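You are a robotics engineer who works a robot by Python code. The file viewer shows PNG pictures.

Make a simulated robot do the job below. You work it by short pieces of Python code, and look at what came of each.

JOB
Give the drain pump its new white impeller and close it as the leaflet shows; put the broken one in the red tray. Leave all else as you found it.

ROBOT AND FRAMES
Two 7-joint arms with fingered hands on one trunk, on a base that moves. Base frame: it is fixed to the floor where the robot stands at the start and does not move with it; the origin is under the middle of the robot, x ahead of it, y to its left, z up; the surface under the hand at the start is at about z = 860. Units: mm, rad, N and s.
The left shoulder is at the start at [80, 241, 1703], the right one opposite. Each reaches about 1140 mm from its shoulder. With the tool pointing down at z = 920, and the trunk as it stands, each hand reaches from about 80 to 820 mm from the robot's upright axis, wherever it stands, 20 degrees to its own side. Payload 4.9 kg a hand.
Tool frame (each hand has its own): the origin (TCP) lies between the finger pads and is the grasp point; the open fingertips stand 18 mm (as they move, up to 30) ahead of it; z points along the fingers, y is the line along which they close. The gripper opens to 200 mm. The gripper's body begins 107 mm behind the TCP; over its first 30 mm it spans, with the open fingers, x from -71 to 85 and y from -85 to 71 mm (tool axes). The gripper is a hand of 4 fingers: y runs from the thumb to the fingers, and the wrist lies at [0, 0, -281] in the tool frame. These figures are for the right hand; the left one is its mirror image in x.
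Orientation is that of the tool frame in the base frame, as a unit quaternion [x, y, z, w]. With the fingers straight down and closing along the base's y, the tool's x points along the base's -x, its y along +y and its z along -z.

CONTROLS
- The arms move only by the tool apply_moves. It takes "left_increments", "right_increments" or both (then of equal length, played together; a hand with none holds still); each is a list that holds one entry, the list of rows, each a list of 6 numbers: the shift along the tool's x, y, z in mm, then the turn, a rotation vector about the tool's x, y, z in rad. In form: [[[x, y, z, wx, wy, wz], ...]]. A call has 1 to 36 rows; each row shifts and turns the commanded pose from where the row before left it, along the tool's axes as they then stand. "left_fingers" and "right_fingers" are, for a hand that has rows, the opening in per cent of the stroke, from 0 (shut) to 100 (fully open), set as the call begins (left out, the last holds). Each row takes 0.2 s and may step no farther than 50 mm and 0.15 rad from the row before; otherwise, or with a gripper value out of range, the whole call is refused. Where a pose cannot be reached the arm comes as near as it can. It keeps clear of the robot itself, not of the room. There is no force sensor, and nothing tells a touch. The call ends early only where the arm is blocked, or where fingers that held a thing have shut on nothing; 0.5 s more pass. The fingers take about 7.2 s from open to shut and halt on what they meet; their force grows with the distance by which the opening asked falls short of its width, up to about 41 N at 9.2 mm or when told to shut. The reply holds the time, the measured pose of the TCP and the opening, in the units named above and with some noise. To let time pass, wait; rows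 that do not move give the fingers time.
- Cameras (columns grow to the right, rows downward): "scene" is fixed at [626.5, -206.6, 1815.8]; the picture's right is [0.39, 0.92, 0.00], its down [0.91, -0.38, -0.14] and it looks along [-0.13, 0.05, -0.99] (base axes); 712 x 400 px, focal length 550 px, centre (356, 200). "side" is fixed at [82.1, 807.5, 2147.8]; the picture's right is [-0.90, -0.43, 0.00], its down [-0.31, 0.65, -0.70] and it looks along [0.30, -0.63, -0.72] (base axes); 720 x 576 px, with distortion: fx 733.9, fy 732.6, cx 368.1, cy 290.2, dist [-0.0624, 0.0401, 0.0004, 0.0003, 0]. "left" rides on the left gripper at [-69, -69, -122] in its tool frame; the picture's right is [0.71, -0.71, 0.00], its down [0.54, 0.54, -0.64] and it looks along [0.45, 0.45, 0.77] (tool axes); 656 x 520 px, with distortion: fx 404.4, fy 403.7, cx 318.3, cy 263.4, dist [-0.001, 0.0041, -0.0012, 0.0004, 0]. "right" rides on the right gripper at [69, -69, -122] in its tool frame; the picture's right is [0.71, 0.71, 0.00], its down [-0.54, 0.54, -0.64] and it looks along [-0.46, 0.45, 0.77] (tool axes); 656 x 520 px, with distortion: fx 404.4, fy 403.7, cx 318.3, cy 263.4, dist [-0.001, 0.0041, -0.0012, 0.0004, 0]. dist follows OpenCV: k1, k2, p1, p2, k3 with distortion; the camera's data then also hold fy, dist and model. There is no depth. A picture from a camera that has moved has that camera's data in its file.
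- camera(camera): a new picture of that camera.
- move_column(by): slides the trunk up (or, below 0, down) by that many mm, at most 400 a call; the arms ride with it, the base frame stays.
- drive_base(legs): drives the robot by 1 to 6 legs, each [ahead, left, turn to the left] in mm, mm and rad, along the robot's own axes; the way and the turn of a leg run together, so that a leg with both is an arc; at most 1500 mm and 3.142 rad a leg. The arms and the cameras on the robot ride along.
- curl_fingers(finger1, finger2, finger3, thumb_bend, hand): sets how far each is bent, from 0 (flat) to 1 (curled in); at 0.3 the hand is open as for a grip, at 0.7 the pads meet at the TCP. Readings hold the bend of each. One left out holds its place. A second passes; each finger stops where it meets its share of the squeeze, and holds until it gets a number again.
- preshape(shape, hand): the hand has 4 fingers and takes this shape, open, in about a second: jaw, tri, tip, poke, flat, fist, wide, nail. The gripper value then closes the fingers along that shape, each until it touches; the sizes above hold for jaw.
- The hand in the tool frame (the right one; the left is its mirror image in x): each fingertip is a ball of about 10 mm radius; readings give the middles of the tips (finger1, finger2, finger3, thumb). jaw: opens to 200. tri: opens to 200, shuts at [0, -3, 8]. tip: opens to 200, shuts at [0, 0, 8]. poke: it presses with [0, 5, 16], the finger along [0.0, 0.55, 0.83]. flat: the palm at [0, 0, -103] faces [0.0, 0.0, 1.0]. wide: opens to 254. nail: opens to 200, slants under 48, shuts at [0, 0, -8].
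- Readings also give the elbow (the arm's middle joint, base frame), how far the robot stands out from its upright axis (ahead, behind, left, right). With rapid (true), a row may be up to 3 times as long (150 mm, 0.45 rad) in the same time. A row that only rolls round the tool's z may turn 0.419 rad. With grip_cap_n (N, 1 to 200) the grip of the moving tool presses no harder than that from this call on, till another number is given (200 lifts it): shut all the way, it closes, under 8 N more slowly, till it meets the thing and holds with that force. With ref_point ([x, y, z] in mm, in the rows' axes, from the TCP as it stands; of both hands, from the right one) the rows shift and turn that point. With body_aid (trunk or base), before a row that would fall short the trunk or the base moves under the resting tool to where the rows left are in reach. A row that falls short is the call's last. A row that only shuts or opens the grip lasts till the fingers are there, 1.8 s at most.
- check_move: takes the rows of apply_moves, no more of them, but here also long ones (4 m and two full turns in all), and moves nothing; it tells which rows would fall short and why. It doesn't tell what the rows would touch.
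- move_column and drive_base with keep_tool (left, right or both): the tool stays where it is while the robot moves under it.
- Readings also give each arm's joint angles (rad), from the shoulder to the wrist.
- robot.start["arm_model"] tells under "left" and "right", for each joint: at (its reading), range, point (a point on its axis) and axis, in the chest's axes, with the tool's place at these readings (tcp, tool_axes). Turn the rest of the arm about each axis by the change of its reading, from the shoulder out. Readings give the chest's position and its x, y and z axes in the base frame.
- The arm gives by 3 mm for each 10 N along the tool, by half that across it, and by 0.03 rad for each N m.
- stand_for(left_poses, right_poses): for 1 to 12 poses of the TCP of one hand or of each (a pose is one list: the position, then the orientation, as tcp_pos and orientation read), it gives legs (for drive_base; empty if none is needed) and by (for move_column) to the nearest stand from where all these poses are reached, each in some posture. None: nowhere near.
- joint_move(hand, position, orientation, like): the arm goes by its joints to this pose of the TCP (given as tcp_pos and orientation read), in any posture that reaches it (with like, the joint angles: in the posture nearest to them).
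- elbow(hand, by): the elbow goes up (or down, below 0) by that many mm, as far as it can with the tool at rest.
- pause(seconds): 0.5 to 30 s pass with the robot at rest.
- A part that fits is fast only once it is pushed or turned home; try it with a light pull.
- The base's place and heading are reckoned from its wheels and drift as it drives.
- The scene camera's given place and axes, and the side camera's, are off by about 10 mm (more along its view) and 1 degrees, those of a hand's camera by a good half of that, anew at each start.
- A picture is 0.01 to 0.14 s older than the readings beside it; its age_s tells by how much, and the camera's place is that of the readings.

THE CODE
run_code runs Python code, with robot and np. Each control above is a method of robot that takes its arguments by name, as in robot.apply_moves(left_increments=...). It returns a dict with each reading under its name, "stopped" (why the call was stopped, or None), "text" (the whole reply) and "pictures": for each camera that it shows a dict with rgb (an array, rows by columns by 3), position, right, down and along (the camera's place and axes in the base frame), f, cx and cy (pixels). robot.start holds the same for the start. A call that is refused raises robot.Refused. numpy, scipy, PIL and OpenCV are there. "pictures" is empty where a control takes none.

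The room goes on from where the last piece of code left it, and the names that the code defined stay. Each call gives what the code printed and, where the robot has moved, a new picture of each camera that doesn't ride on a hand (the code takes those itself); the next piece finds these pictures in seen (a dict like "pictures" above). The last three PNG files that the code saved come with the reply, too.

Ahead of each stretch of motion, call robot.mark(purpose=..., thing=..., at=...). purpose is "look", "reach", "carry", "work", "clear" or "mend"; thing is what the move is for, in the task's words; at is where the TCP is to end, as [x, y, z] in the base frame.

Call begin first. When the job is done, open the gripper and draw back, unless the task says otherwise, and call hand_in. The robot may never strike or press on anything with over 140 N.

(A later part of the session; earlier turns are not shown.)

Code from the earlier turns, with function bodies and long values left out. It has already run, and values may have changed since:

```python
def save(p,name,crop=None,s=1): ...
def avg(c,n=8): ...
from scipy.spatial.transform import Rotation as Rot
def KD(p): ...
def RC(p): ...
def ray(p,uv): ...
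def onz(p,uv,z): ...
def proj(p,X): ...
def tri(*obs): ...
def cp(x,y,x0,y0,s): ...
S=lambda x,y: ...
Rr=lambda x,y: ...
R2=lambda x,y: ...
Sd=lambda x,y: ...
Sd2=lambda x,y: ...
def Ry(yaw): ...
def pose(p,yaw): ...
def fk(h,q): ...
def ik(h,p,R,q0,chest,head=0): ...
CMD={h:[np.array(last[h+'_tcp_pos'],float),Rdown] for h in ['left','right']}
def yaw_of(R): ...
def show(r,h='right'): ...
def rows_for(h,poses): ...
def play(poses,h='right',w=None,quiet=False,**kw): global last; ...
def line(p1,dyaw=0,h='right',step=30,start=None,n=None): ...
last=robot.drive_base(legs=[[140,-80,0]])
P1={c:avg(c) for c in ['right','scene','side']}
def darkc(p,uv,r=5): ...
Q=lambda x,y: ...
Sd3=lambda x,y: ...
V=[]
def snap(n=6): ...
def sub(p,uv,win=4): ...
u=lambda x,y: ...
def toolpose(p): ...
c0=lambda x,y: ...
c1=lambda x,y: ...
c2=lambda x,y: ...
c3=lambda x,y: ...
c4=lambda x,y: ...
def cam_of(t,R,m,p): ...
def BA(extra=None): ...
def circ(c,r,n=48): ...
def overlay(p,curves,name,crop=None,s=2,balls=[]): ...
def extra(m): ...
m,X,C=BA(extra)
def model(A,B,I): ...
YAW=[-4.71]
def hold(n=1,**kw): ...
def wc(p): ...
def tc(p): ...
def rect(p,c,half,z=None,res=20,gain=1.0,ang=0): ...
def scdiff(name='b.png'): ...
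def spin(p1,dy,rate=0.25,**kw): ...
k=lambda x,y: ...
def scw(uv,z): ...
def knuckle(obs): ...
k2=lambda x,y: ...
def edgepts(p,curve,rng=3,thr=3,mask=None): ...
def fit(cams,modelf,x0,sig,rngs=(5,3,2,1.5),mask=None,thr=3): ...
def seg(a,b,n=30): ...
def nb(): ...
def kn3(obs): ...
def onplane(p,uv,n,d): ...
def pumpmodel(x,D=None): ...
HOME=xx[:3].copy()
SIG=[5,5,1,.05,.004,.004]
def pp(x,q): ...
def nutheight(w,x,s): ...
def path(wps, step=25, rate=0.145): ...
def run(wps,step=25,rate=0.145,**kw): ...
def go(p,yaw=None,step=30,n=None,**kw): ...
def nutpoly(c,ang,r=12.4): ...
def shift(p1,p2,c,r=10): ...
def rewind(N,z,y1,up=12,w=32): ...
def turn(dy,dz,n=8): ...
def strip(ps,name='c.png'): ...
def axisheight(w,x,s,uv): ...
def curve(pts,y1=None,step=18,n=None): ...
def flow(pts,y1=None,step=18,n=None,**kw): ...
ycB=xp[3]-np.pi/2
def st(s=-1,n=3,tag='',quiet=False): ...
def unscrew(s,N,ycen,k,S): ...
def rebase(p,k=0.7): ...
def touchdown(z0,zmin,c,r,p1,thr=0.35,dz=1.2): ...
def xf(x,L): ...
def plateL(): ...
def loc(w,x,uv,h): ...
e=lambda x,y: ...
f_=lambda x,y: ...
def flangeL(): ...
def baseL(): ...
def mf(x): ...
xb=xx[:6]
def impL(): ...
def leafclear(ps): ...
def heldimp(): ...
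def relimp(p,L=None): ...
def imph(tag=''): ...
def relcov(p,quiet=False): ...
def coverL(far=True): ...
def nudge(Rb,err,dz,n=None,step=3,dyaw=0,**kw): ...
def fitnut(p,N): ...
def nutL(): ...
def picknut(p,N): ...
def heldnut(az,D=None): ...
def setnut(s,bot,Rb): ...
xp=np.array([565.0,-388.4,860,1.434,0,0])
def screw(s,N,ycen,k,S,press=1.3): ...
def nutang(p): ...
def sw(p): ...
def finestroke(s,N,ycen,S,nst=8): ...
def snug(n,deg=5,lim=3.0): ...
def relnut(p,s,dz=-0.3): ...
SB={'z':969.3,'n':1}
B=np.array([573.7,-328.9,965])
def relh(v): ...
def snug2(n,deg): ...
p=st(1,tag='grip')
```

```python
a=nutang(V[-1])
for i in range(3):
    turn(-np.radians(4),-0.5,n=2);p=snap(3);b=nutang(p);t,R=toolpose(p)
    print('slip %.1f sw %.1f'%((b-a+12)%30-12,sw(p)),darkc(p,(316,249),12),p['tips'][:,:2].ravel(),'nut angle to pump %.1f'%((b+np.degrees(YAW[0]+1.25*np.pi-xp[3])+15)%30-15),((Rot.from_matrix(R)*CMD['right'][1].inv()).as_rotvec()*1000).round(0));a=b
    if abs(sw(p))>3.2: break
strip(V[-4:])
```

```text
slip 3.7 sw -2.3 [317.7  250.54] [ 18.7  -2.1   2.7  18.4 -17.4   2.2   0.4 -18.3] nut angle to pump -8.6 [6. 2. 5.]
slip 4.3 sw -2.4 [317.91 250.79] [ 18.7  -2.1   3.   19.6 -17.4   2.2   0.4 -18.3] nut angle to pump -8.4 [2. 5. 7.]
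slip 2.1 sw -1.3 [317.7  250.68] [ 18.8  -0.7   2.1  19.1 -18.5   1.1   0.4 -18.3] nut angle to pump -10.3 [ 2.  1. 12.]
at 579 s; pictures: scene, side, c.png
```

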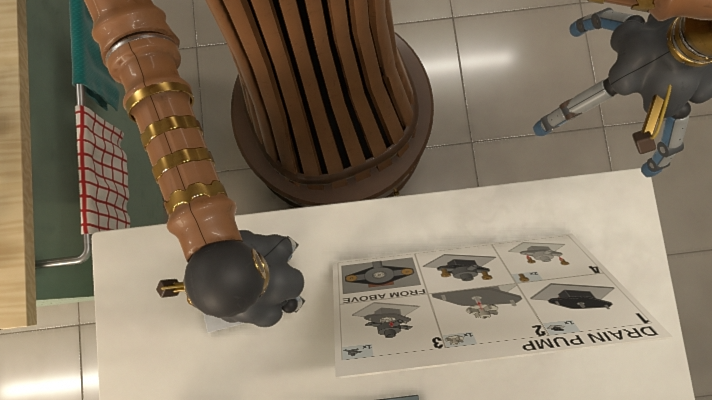

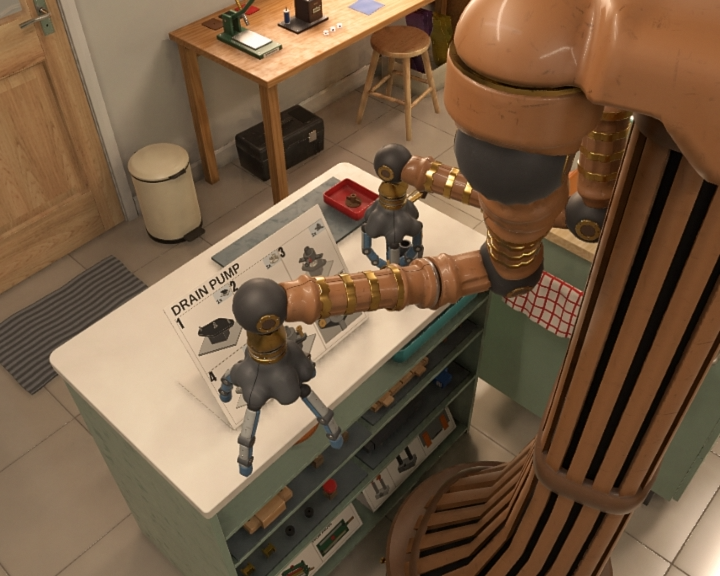

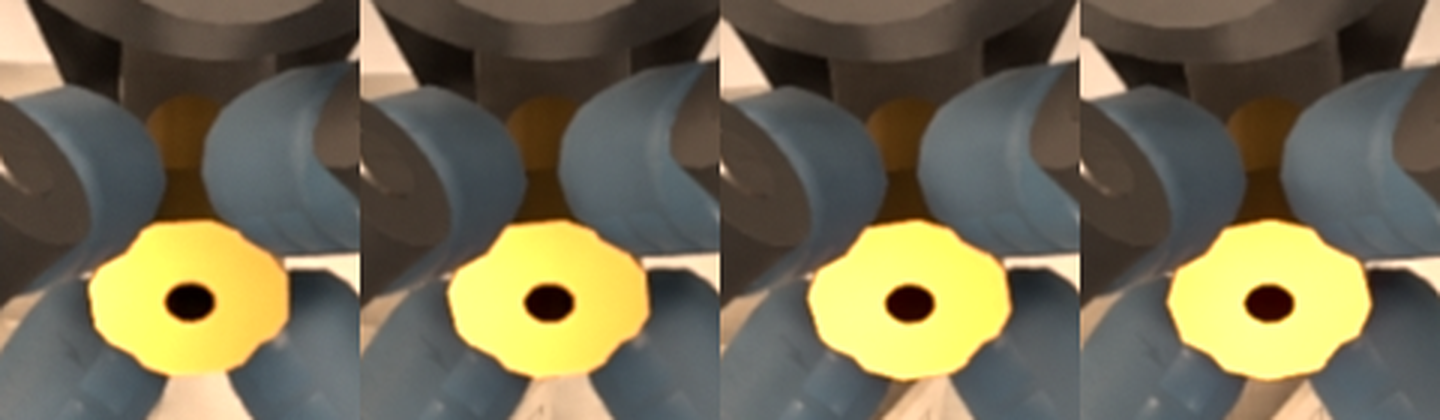

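```python
hold(w=0,grip_cap_n=21,quiet=True);p=snap(2);a=nutang(p);print(p['w'],p['tips'][:,:2].ravel(),a)
for i in range(2):
    turn(-np.radians(5),0,n=2);p=snap(3);b=nutang(p);t,R=toolpose(p)
    print('slip %.1f sw %.1f'%((b-a+12)%30-12,sw(p)),darkc(p,(316,249),12),p['tips'][:,:2].ravel(),'nut angle to pump %.1f'%((b+np.degrees(YAW[0]+1.25*np.pi-xp[3])+15)%30-15),((Rot.from_matrix(R)*CMD['right'][1].inv()).as_rotvec()*1000).round(0));a=b
    if abs(sw(p))>3.2: break
strip(V[-3:])
```

```text
20.6 [ 18.   -0.6   2.1  19.1 -18.5   1.1   0.4 -18.3] -1.5818089669637185
slip 2.4 sw -1.0 [317.32 250.77] [ 18.   -0.6   1.3  19.  -18.5   1.1   0.4 -18.3] nut angle to pump -13.4 [ 2.  3. 19.]
slip 1.1 sw -0.6 [317.37 250.56] [ 18.   -0.6   1.3  19.  -17.7  -0.1   0.4 -18.3] nut angle to pump 12.7 [ 5.  4. 19.]
at 581 s; pictures: scene, side, c.png
```

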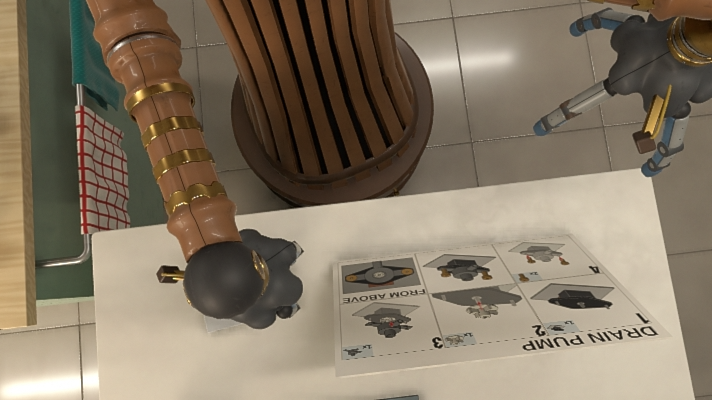

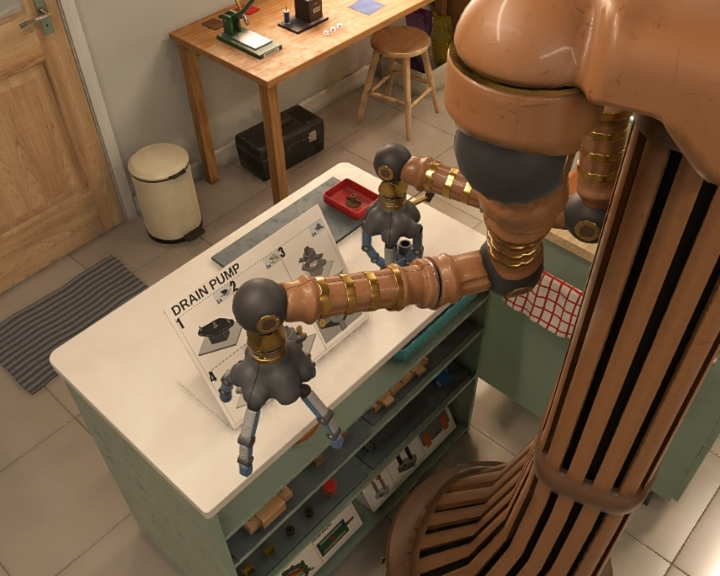

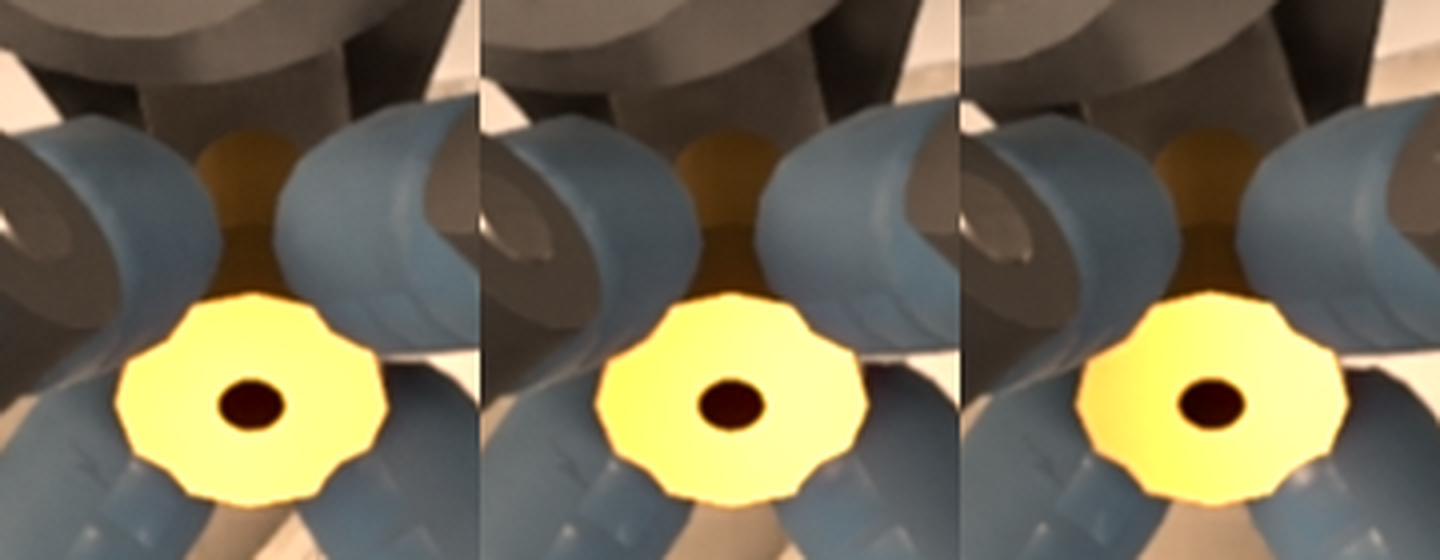

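```python
for v in V[-9:]:
    w=wc(v);x_,g=fit(w,lambda x:xf(x,plateL()+flangeL()+coverL()),[*xb[:4],-0.008,-0.002],[5,5,1,.08,.004,.004],rngs=(14,8,4,2,1.5))
    ya=yaw_of(Rot.from_matrix(toolpose(v)[1]))
    print(x_[:3],x_[3:]*1000,'%.2f'%g,'nut to pump %.1f'%((nutang(v)+np.degrees(ya+1.25*np.pi-x_[3])+25)%30-25))
overlay(w,xf(x_,plateL()+flangeL()+coverL()),'a.png',None,1.6);scdiff();
```

```text
[ 565.92 -387.49  859.27] [1432.72  -11.59   -0.15] 0.62 nut to pump -6.0
[ 566.54 -387.21  859.03] [1435.18  -10.67   -0.86] 0.62 nut to pump -7.0
[ 566.11 -387.85  859.68] [1431.39  -10.01   -2.85] 0.67 nut to pump -7.9
[ 566.19 -387.48  859.81] [1431.98  -10.08   -0.06] 0.67 nut to pump -8.2
[ 566.91 -387.91  859.58] [1430.15   -9.99   -2.27] 0.61 nut to pump -7.7
[ 565.19 -387.34  859.09] [1417.62   -4.35    5.97] 0.61 nut to pump -8.7
[ 565.33 -387.37  859.08] [1419.48   -4.56    5.23] 0.65 nut to pump -9.0
[ 565.6  -387.62  859.41] [1422.88   -8.49    3.73] 0.72 nut to pump -11.6
[ 566.63 -387.4   859.67] [1428.27  -10.2    -1.04] 0.72 nut to pump -15.8
at 581 s; pictures: a.png, b.png
```

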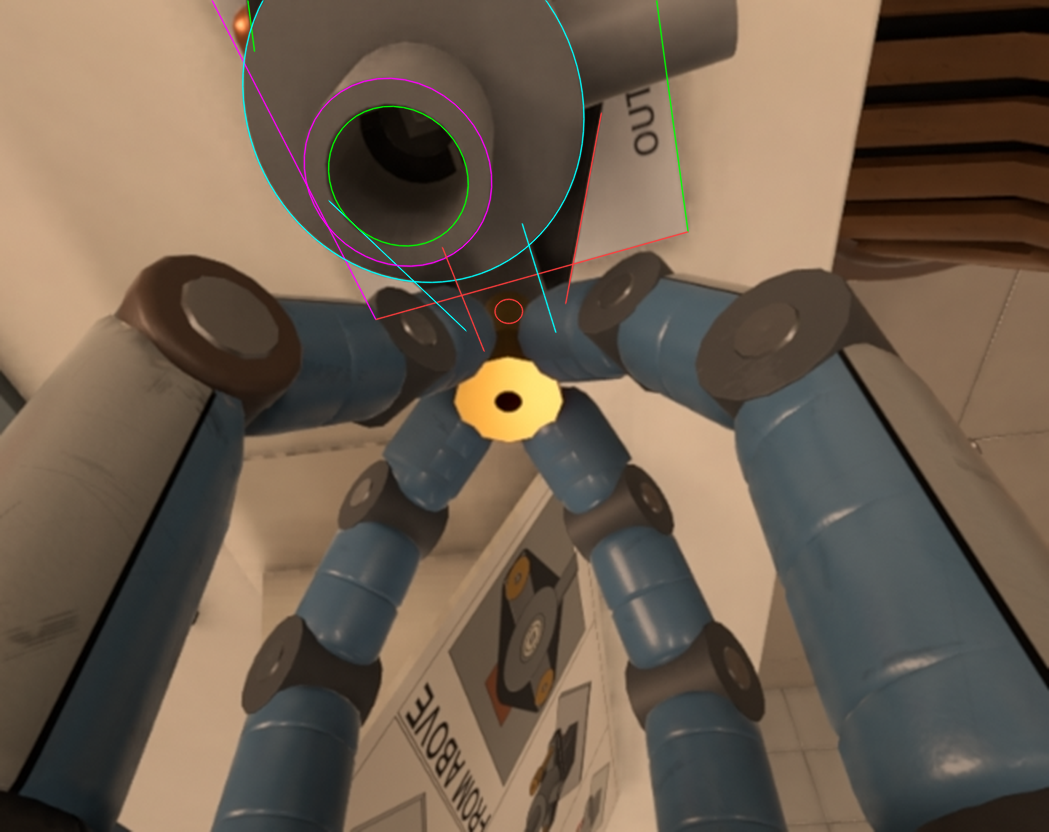

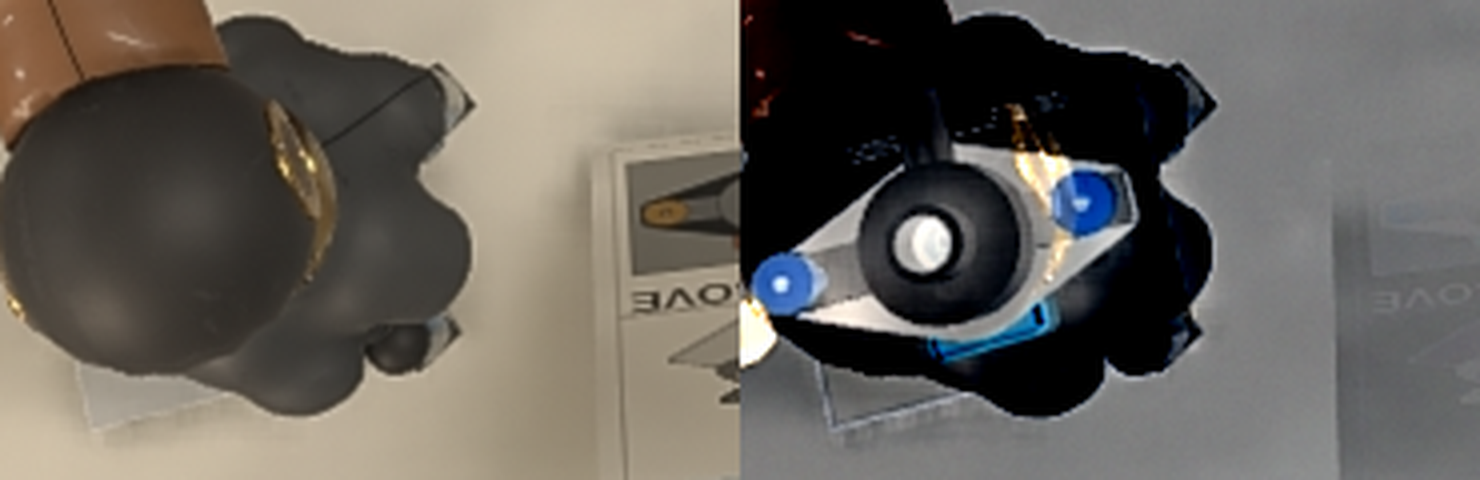

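```python
robot.mark(purpose='clear',thing='left brass nut',at=[520,-520,1070])
go(CMD['right'][0]+[0,0,1.5],YAW[0]+0.02,n=1,quiet=True)
hold(w=28)
c_=CMD['right'][0].copy()
go((c_[0],c_[1],1005),step=10,w=30);pF=snap(6);rebase(pF)
flow([(570,-345,1060),(540,-450,1070),(520,-520,1070)],0.0,step=15,w=200)
pG=snap(6)
save(pG,'a.png',None,1.6)
sc=scdiff('b.png');sd=avg('side')
save(np.hstack([P1['side']['rgb'][150:440,150:520],sd['rgb'][150:440,150:520]]),'c.png',s=2)
w=wc(pG);x_,g=fit(w,pumpmodel,[565.5,-388,860,1.43,0,0],SIG,rngs=(6,3,1.5));print(x_[:3],x_[3:]*1000,g,HOME,nutheight(w,x_,-1),nutheight(w,x_,1))
x0,g=fit(C[0],pumpmodel,[*HOME[:2],860,HOME[2],0,0],SIG,rngs=(3,1.5));print(nutheight(C[0],x0,-1),nutheight(C[0],x0,1))
print(last['right_gripper_width'])
```

```text
t 582.8 stop None pos [ 572.6 -328.9  966.8] cmd [ 573.7 -328.9  966.3] yaw 0.336 z [-5.  5.] w 28.9 q [-0.05 -0.23  0.06  1.88  0.02 -1.65 -1.91]
t 584.1 stop None pos [ 573.6 -328.3 1005.2] cmd [ 573.7 -328.9 1005. ] yaw 0.334 z [-5.  5.] w 29.9 q [-0.05 -0.23  0.06  1.97  0.02 -1.74 -1.91]
t 587.5 stop None pos [ 518.8 -520.8 1071.4] cmd [ 520. -520. 1070.] yaw 0.004 z [-4.  6.] w 199.4 q [ 0.15 -0.21  0.38  2.1   0.08 -1.91 -2.07]
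[ 565.92 -389.42  859.2 ] [1422.02  -24.13   -1.07] 0.7161716171617162 [ 563.04 -386.63    1.43] (np.float64(102.94273553805584), array([0.36])) (np.float64(109.79761735829616), array([0.25]))
(np.float64(104.83294853231101), array([0.11])) (np.float64(104.87696325685657), array([0.11]))
199.4
at 588 s; pictures: scene, side, a.png, b.png, c.png
```

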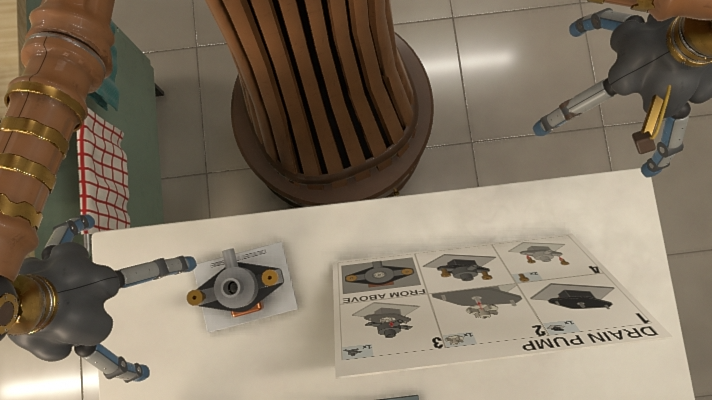

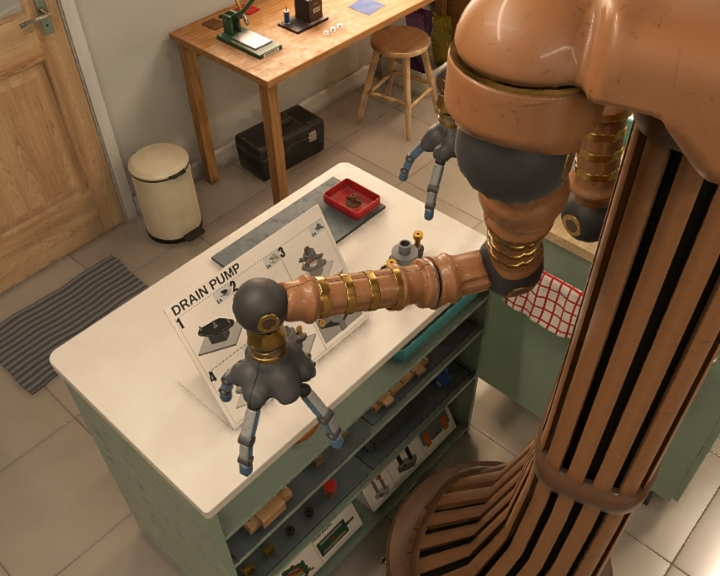

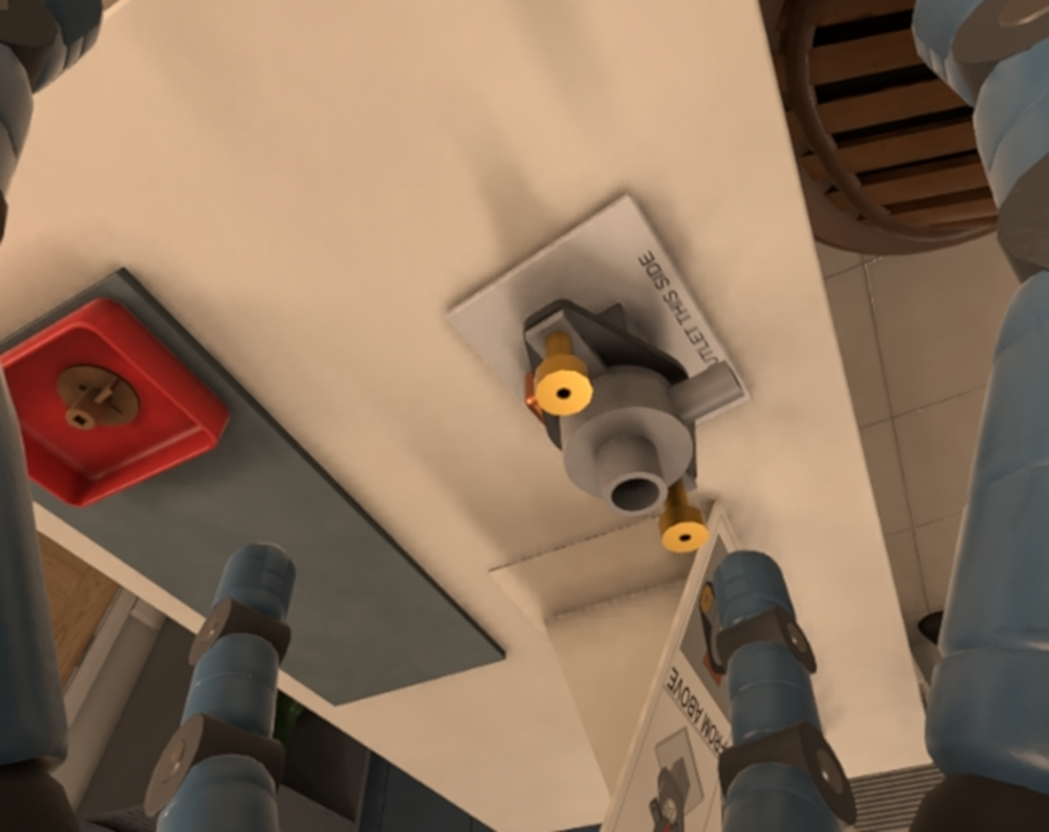

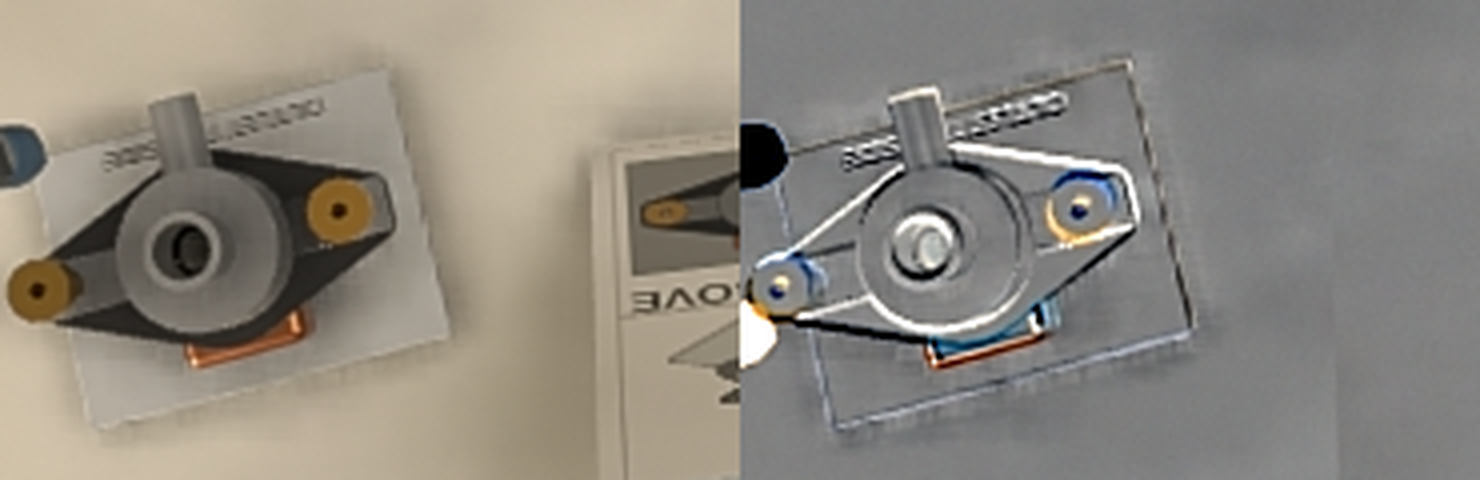

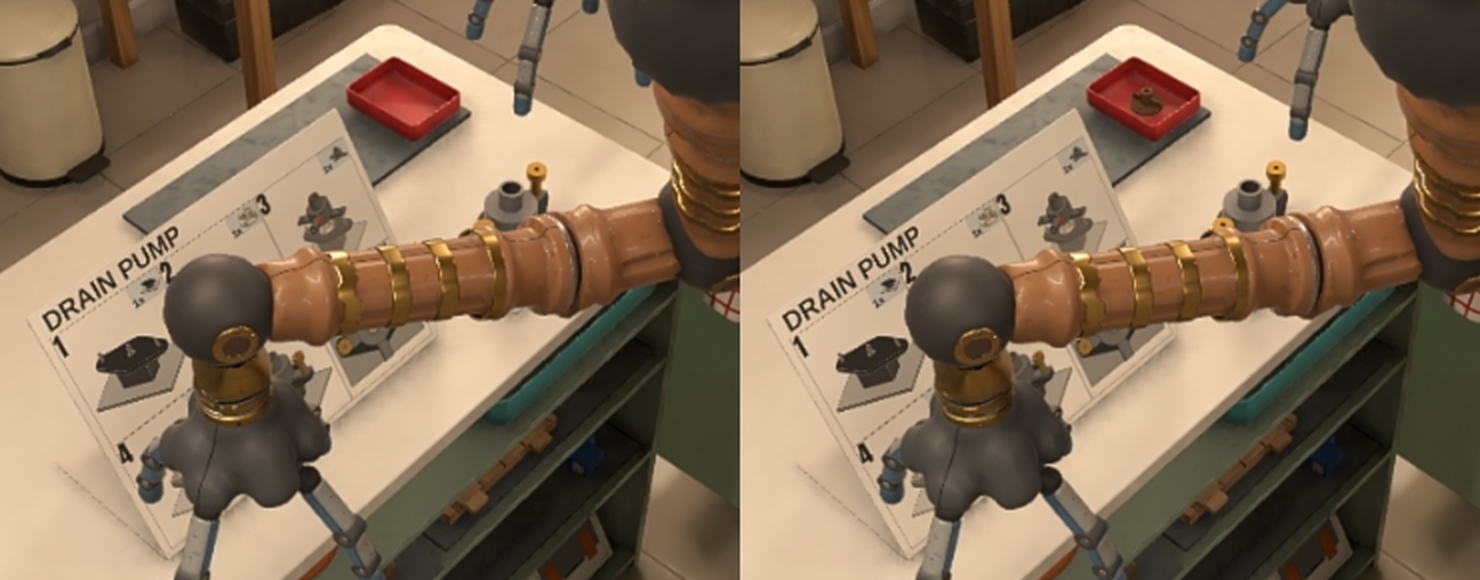

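```python
from PIL import Image
import numpy as np
def getpic(c):
    r=robot.camera(camera=c)
    return r['pictures'][c]
sc=getpic('scene'); sd=getpic('side'); rr=getpic('right')
s0=robot.start['pictures']
print(list(s0.keys()))
a=np.concatenate([s0['scene']['rgb'],sc['rgb']],0)
Image.fromarray(a.astype(np.uint8)).resize((a.shape[1]*2,a.shape[0]*2),Image.LANCZOS).save('fin_scene.png')
b=np.concatenate([s0['side']['rgb'],sd['rgb']],1)
Image.fromarray(b.astype(np.uint8)).save('fin_side.png')
Image.fromarray(rr['rgb'].astype(np.uint8)).resize((1312,1040),Image.LANCZOS).save('fin_right.png')
```

```text
['scene', 'right', 'left', 'side']
at 588 s; pictures: fin_scene.png, fin_side.png, fin_right.png
```

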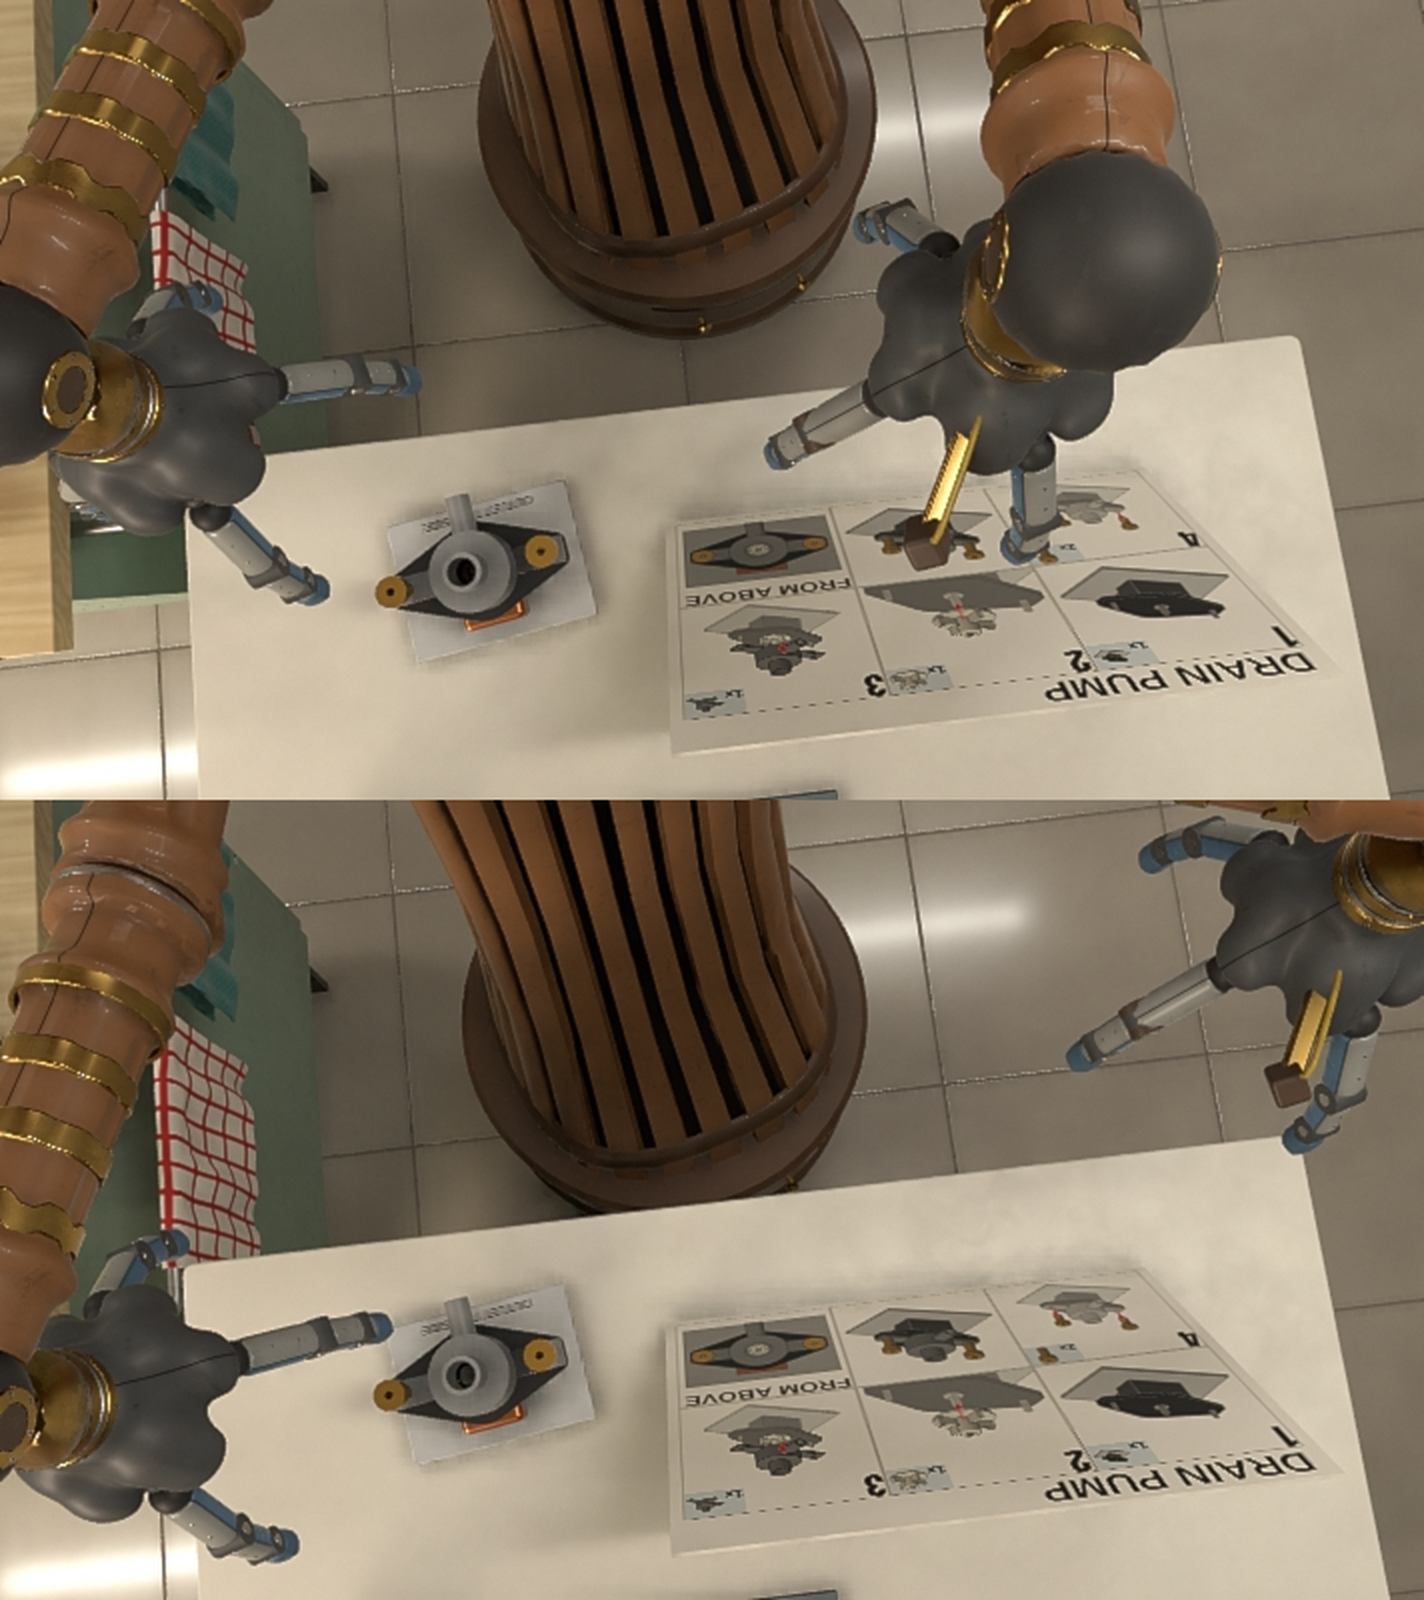

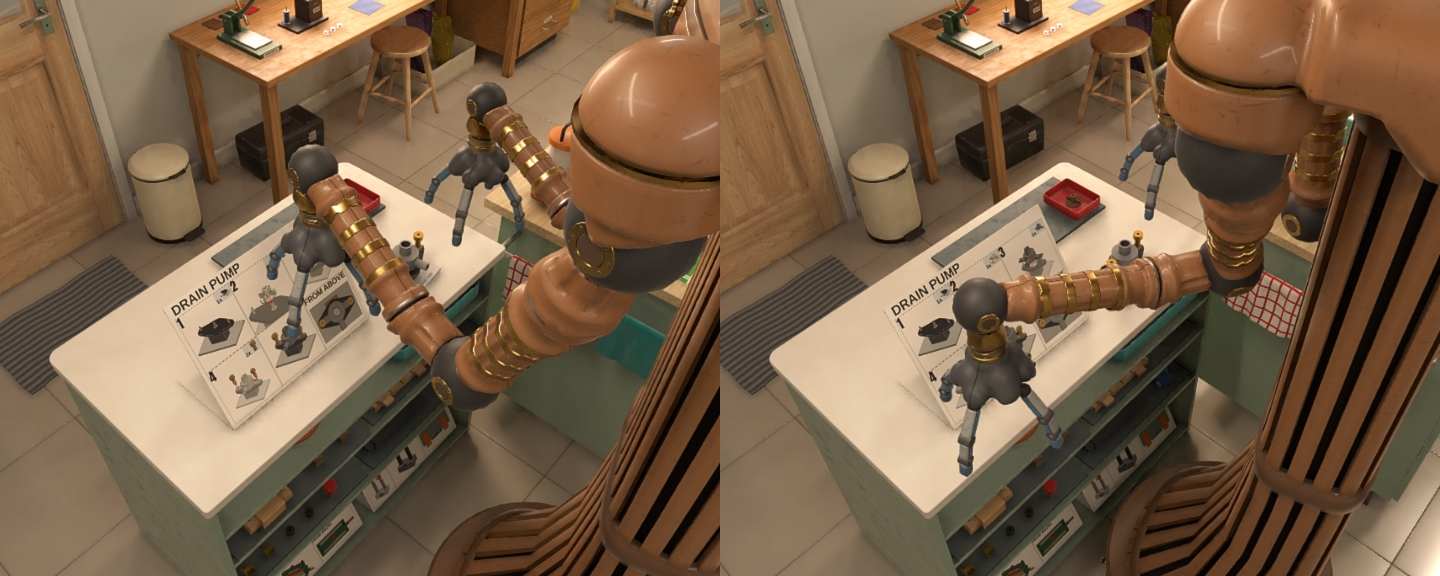

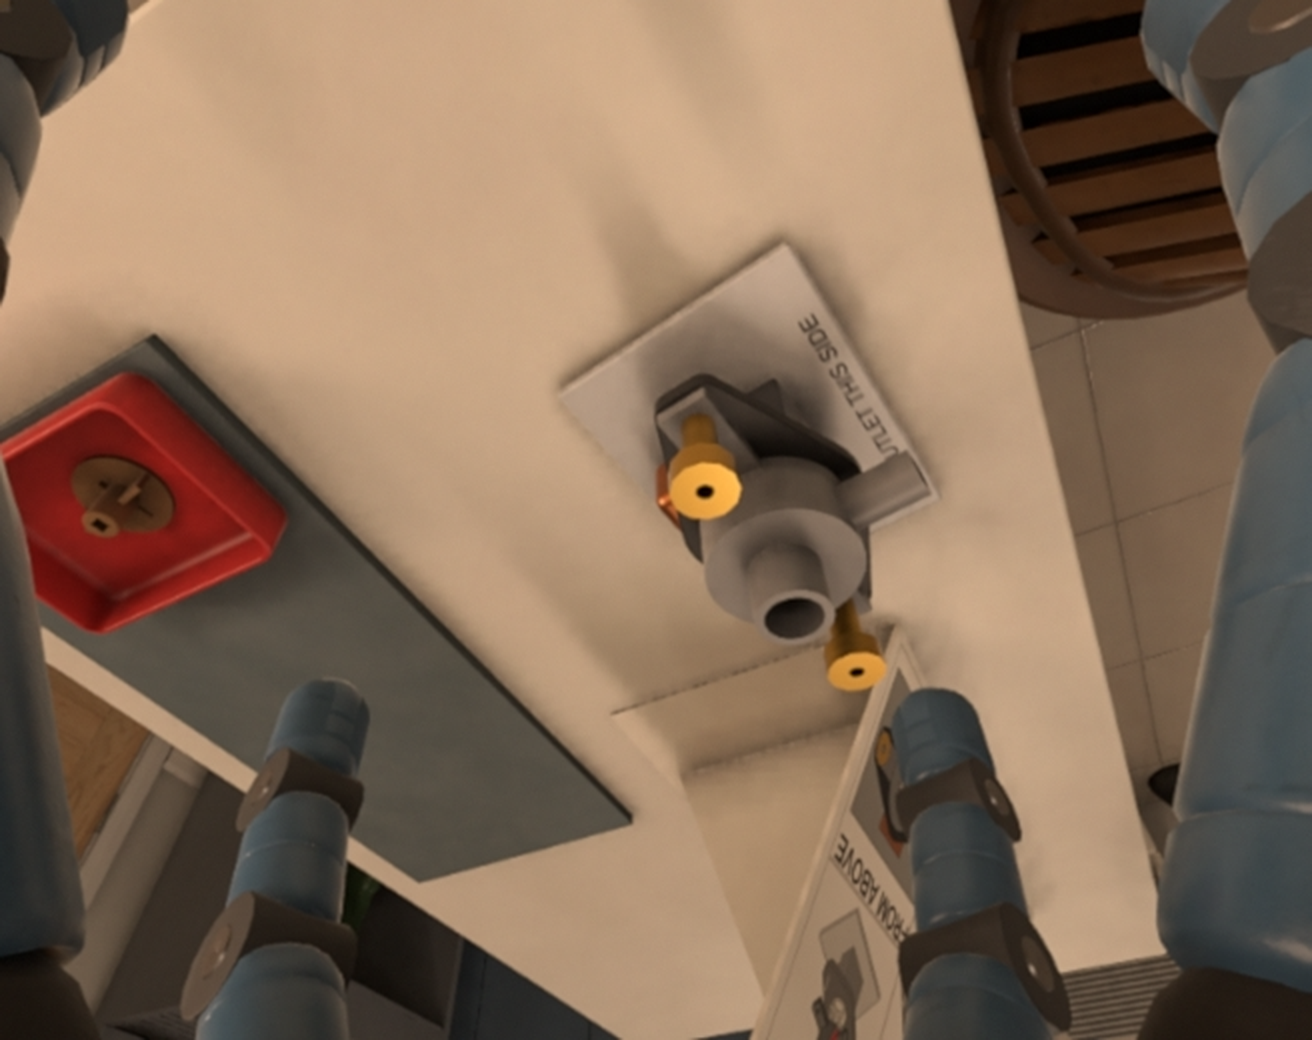

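```python
import cv2
def crop(p,x0,y0,w,h,k):
    return np.array(Image.fromarray(p['rgb'].astype(np.uint8)).crop((x0,y0,x0+w,y0+h)).resize((w*k,h*k),Image.BICUBIC))
Image.fromarray(np.concatenate([crop(s0['scene'],175,230,135,110,6),crop(sc,175,230,135,110,6)],1)).save('fin_z1.png')
Image.fromarray(np.concatenate([crop(s0['side'],380,215,70,70,10),crop(sd,380,215,70,70,10)],1)).save('fin_z2.png')
def shift(p0,p1,cx,cy,r,k=10,m=4):
    A=crop(p0,cx-r,cy-r,2*r,2*r,k).astype(np.float32); B=crop(p1,cx-r-m,cy-r-m,2*(r+m),2*(r+m),k).astype(np.float32)
    R=cv2.matchTemplate(B,A,cv2.TM_CCOEFF_NORMED); _,v,_,l=cv2.minMaxLoc(R)
    return round(l[0]/k-m,2),round(l[1]/k-m,2),round(v,3)
for n,c in dict(nutR=(196,296,10),nutL=(270,276,10),inlet=(231,286,13),c1=(283,241,7),c2=(297,307,7),c3=(209,330,7),coil=(250,308,9)).items():
    print(n,shift(s0['scene'],sc,*c))
for n,c in dict(nutR=(418,237,8),inlet=(404,245,8)).items():
    print('side',n,shift(s0['side'],sd,*c))
```

```text
nutR (-0.9, 1.6, 0.985)
nutL (-0.7, 2.0, 0.964)
inlet (-0.3, 1.8, 0.976)
c1 (-0.4, 1.5, 0.889)
c2 (-0.7, 1.9, 0.927)
c3 (-1.3, 1.8, 0.807)
coil (-0.9, 1.9, 0.986)
side nutR (-0.3, -0.7, 0.994)
side inlet (-0.6, -0.6, 0.996)
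at 588 s; pictures: fin_z1.png, fin_z2.png
```

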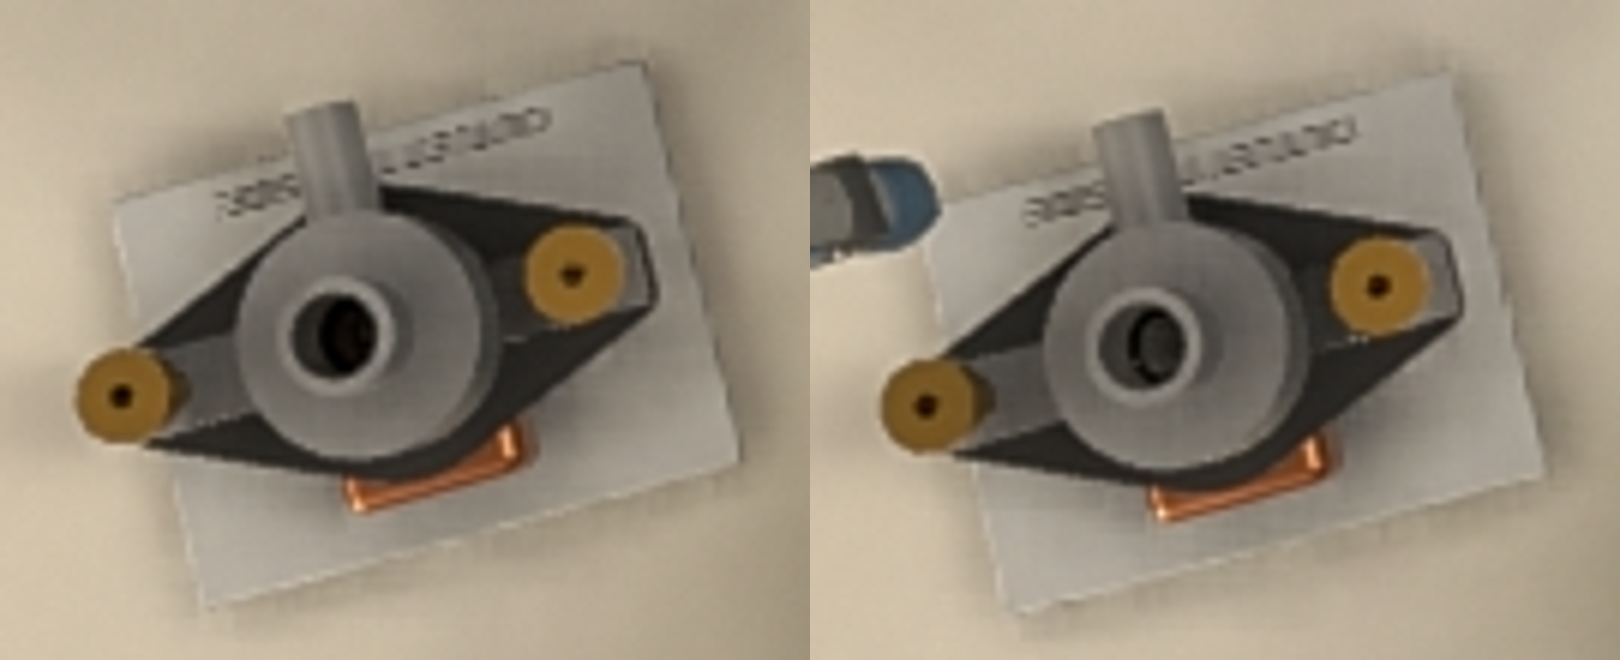

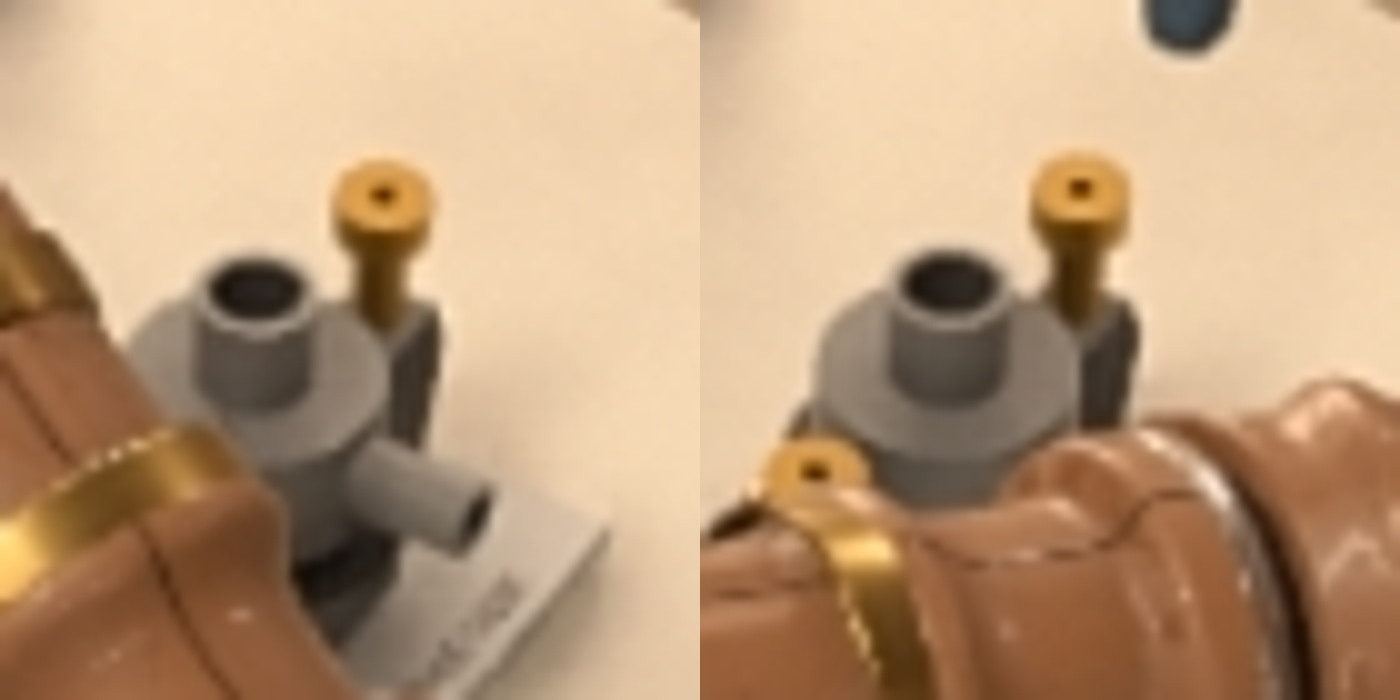

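```python
def centres(p):
    im=p['rgb'].astype(np.uint8); hsv=cv2.cvtColor(im,cv2.COLOR_RGB2HSV)
    m=((hsv[...,0]>12)&(hsv[...,0]<26)&(hsv[...,1]>140)&(hsv[...,2]>190)).astype(np.uint8)
    n,l,st,ce=cv2.connectedComponentsWithStats(m); out=[]
    for i in range(1,n):
        if st[i,4]>80:
            cs,_=cv2.findContours((l==i).astype(np.uint8),cv2.RETR_EXTERNAL,cv2.CHAIN_APPROX_NONE)
            M=cv2.moments(cs[0]); u,v=M['m10']/M['m00'],M['m01']/M['m00']
            g=im[...,0].astype(float); iu,iv=int(round(u)),int(round(v)); r=5
            w=g[iv-r:iv+r+1,iu-r:iu+r+1]; w=np.clip(np.percentile(w,90)-w-30,0,None)
            yy,xx=np.mgrid[iv-r:iv+r+1,iu-r:iu+r+1]
            out.append(((w*xx).sum()/w.sum(),(w*yy).sum()/w.sum(),st[i,4]))
    return out
def ray(p,u,v):
    d=np.array(p['along'])+(u-p['cx'])/p['f']*np.array(p['right'])+(v-p['cy'])/403.7*np.array(p['down']); return np.array(p['position']),d
for nm,p in (('start',s0['right']),('now',rr)):
    c=centres(p); P=[]
    for u,v,a in c:
        o,d=ray(p,u,v); P.append(o+d*(964.9-o[2])/d[2])
    print(nm,np.round(p['position']),np.round(c,1).tolist(),np.round(P,1).tolist(), np.linalg.norm(P[0]-P[1]) if len(P)>1 else None)
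Image.fromarray(np.concatenate([s0['right']['rgb'],rr['rgb']],1).astype(np.uint8)).save('fin_r2.png')
```

```text
start [ 363. -536. 1192.] [] [] None
now [ 451. -590. 1193.] [[352.0, 245.5, 709.0], [427.9, 335.7, 338.0]] [[556.8, -447.3, 964.9], [576.0, -325.9, 964.9]] 122.88763553081108
at 588 s; pictures: fin_r2.png
```

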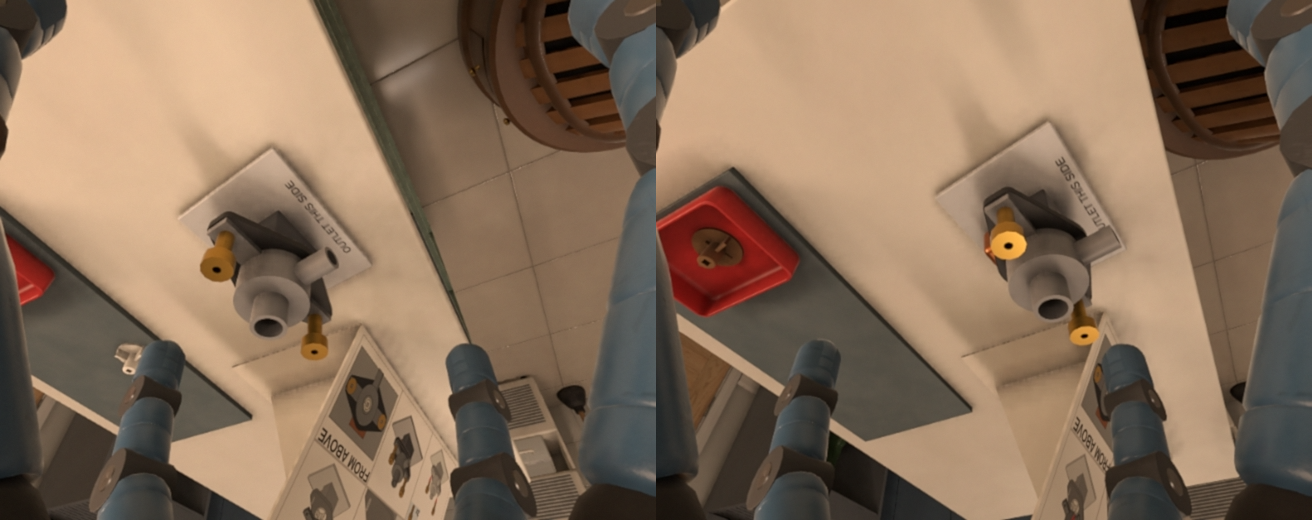

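```python
def hole(p,iu,iv,r=5):
    g=p['rgb'][...,0].astype(float)
    for _ in range(2):
        w=g[iv-r:iv+r+1,iu-r:iu+r+1]; w=np.clip(np.percentile(w,90)-w-25,0,None)
        yy,xx=np.mgrid[iv-r:iv+r+1,iu-r:iu+r+1]
        u,v=(w*xx).sum()/w.sum(),(w*yy).sum()/w.sum(); iu,iv=int(round(u)),int(round(v))
    return u,v
for nm,p,cs in (('start',s0['right'],[(217,269),(315,351)]),('now',rr,[(352,245),(428,336)])):
    P=[]
    for c in cs:
        o,d=ray(p,*hole(p,*c)); P.append(o+d*(964.9-o[2])/d[2]); print('  slope',np.round(d[:2]/-d[2],2))
    print(nm,np.round(p['position'],1),np.round(P,1).tolist(),round(np.linalg.norm(P[0]-P[1]),2))
```

```text
slope [0.85 0.38]
  slope [0.93 0.9 ]
start [ 363.3 -535.9 1191.8] [[555.4, -450.7, 964.9], [573.8, -330.8, 964.9]] 121.3
  slope [0.46 0.63]
  slope [0.55 1.16]
now [ 451.2 -590.5 1193.3] [[556.8, -447.3, 964.9], [576.0, -325.9, 964.9]] 122.89
at 588 s; pictures: none, as the robot has not moved
```

```python
Image.fromarray(np.concatenate([crop(s0['right'],170,140,210,230,4),crop(rr,270,115,210,230+0,4)],1)).save('fin_z3.png')
ll=getpic('left'); Image.fromarray(ll['rgb'].astype(np.uint8)).save('fin_left.png')
```

```text
at 588 s; pictures: fin_z3.png, fin_left.png
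```

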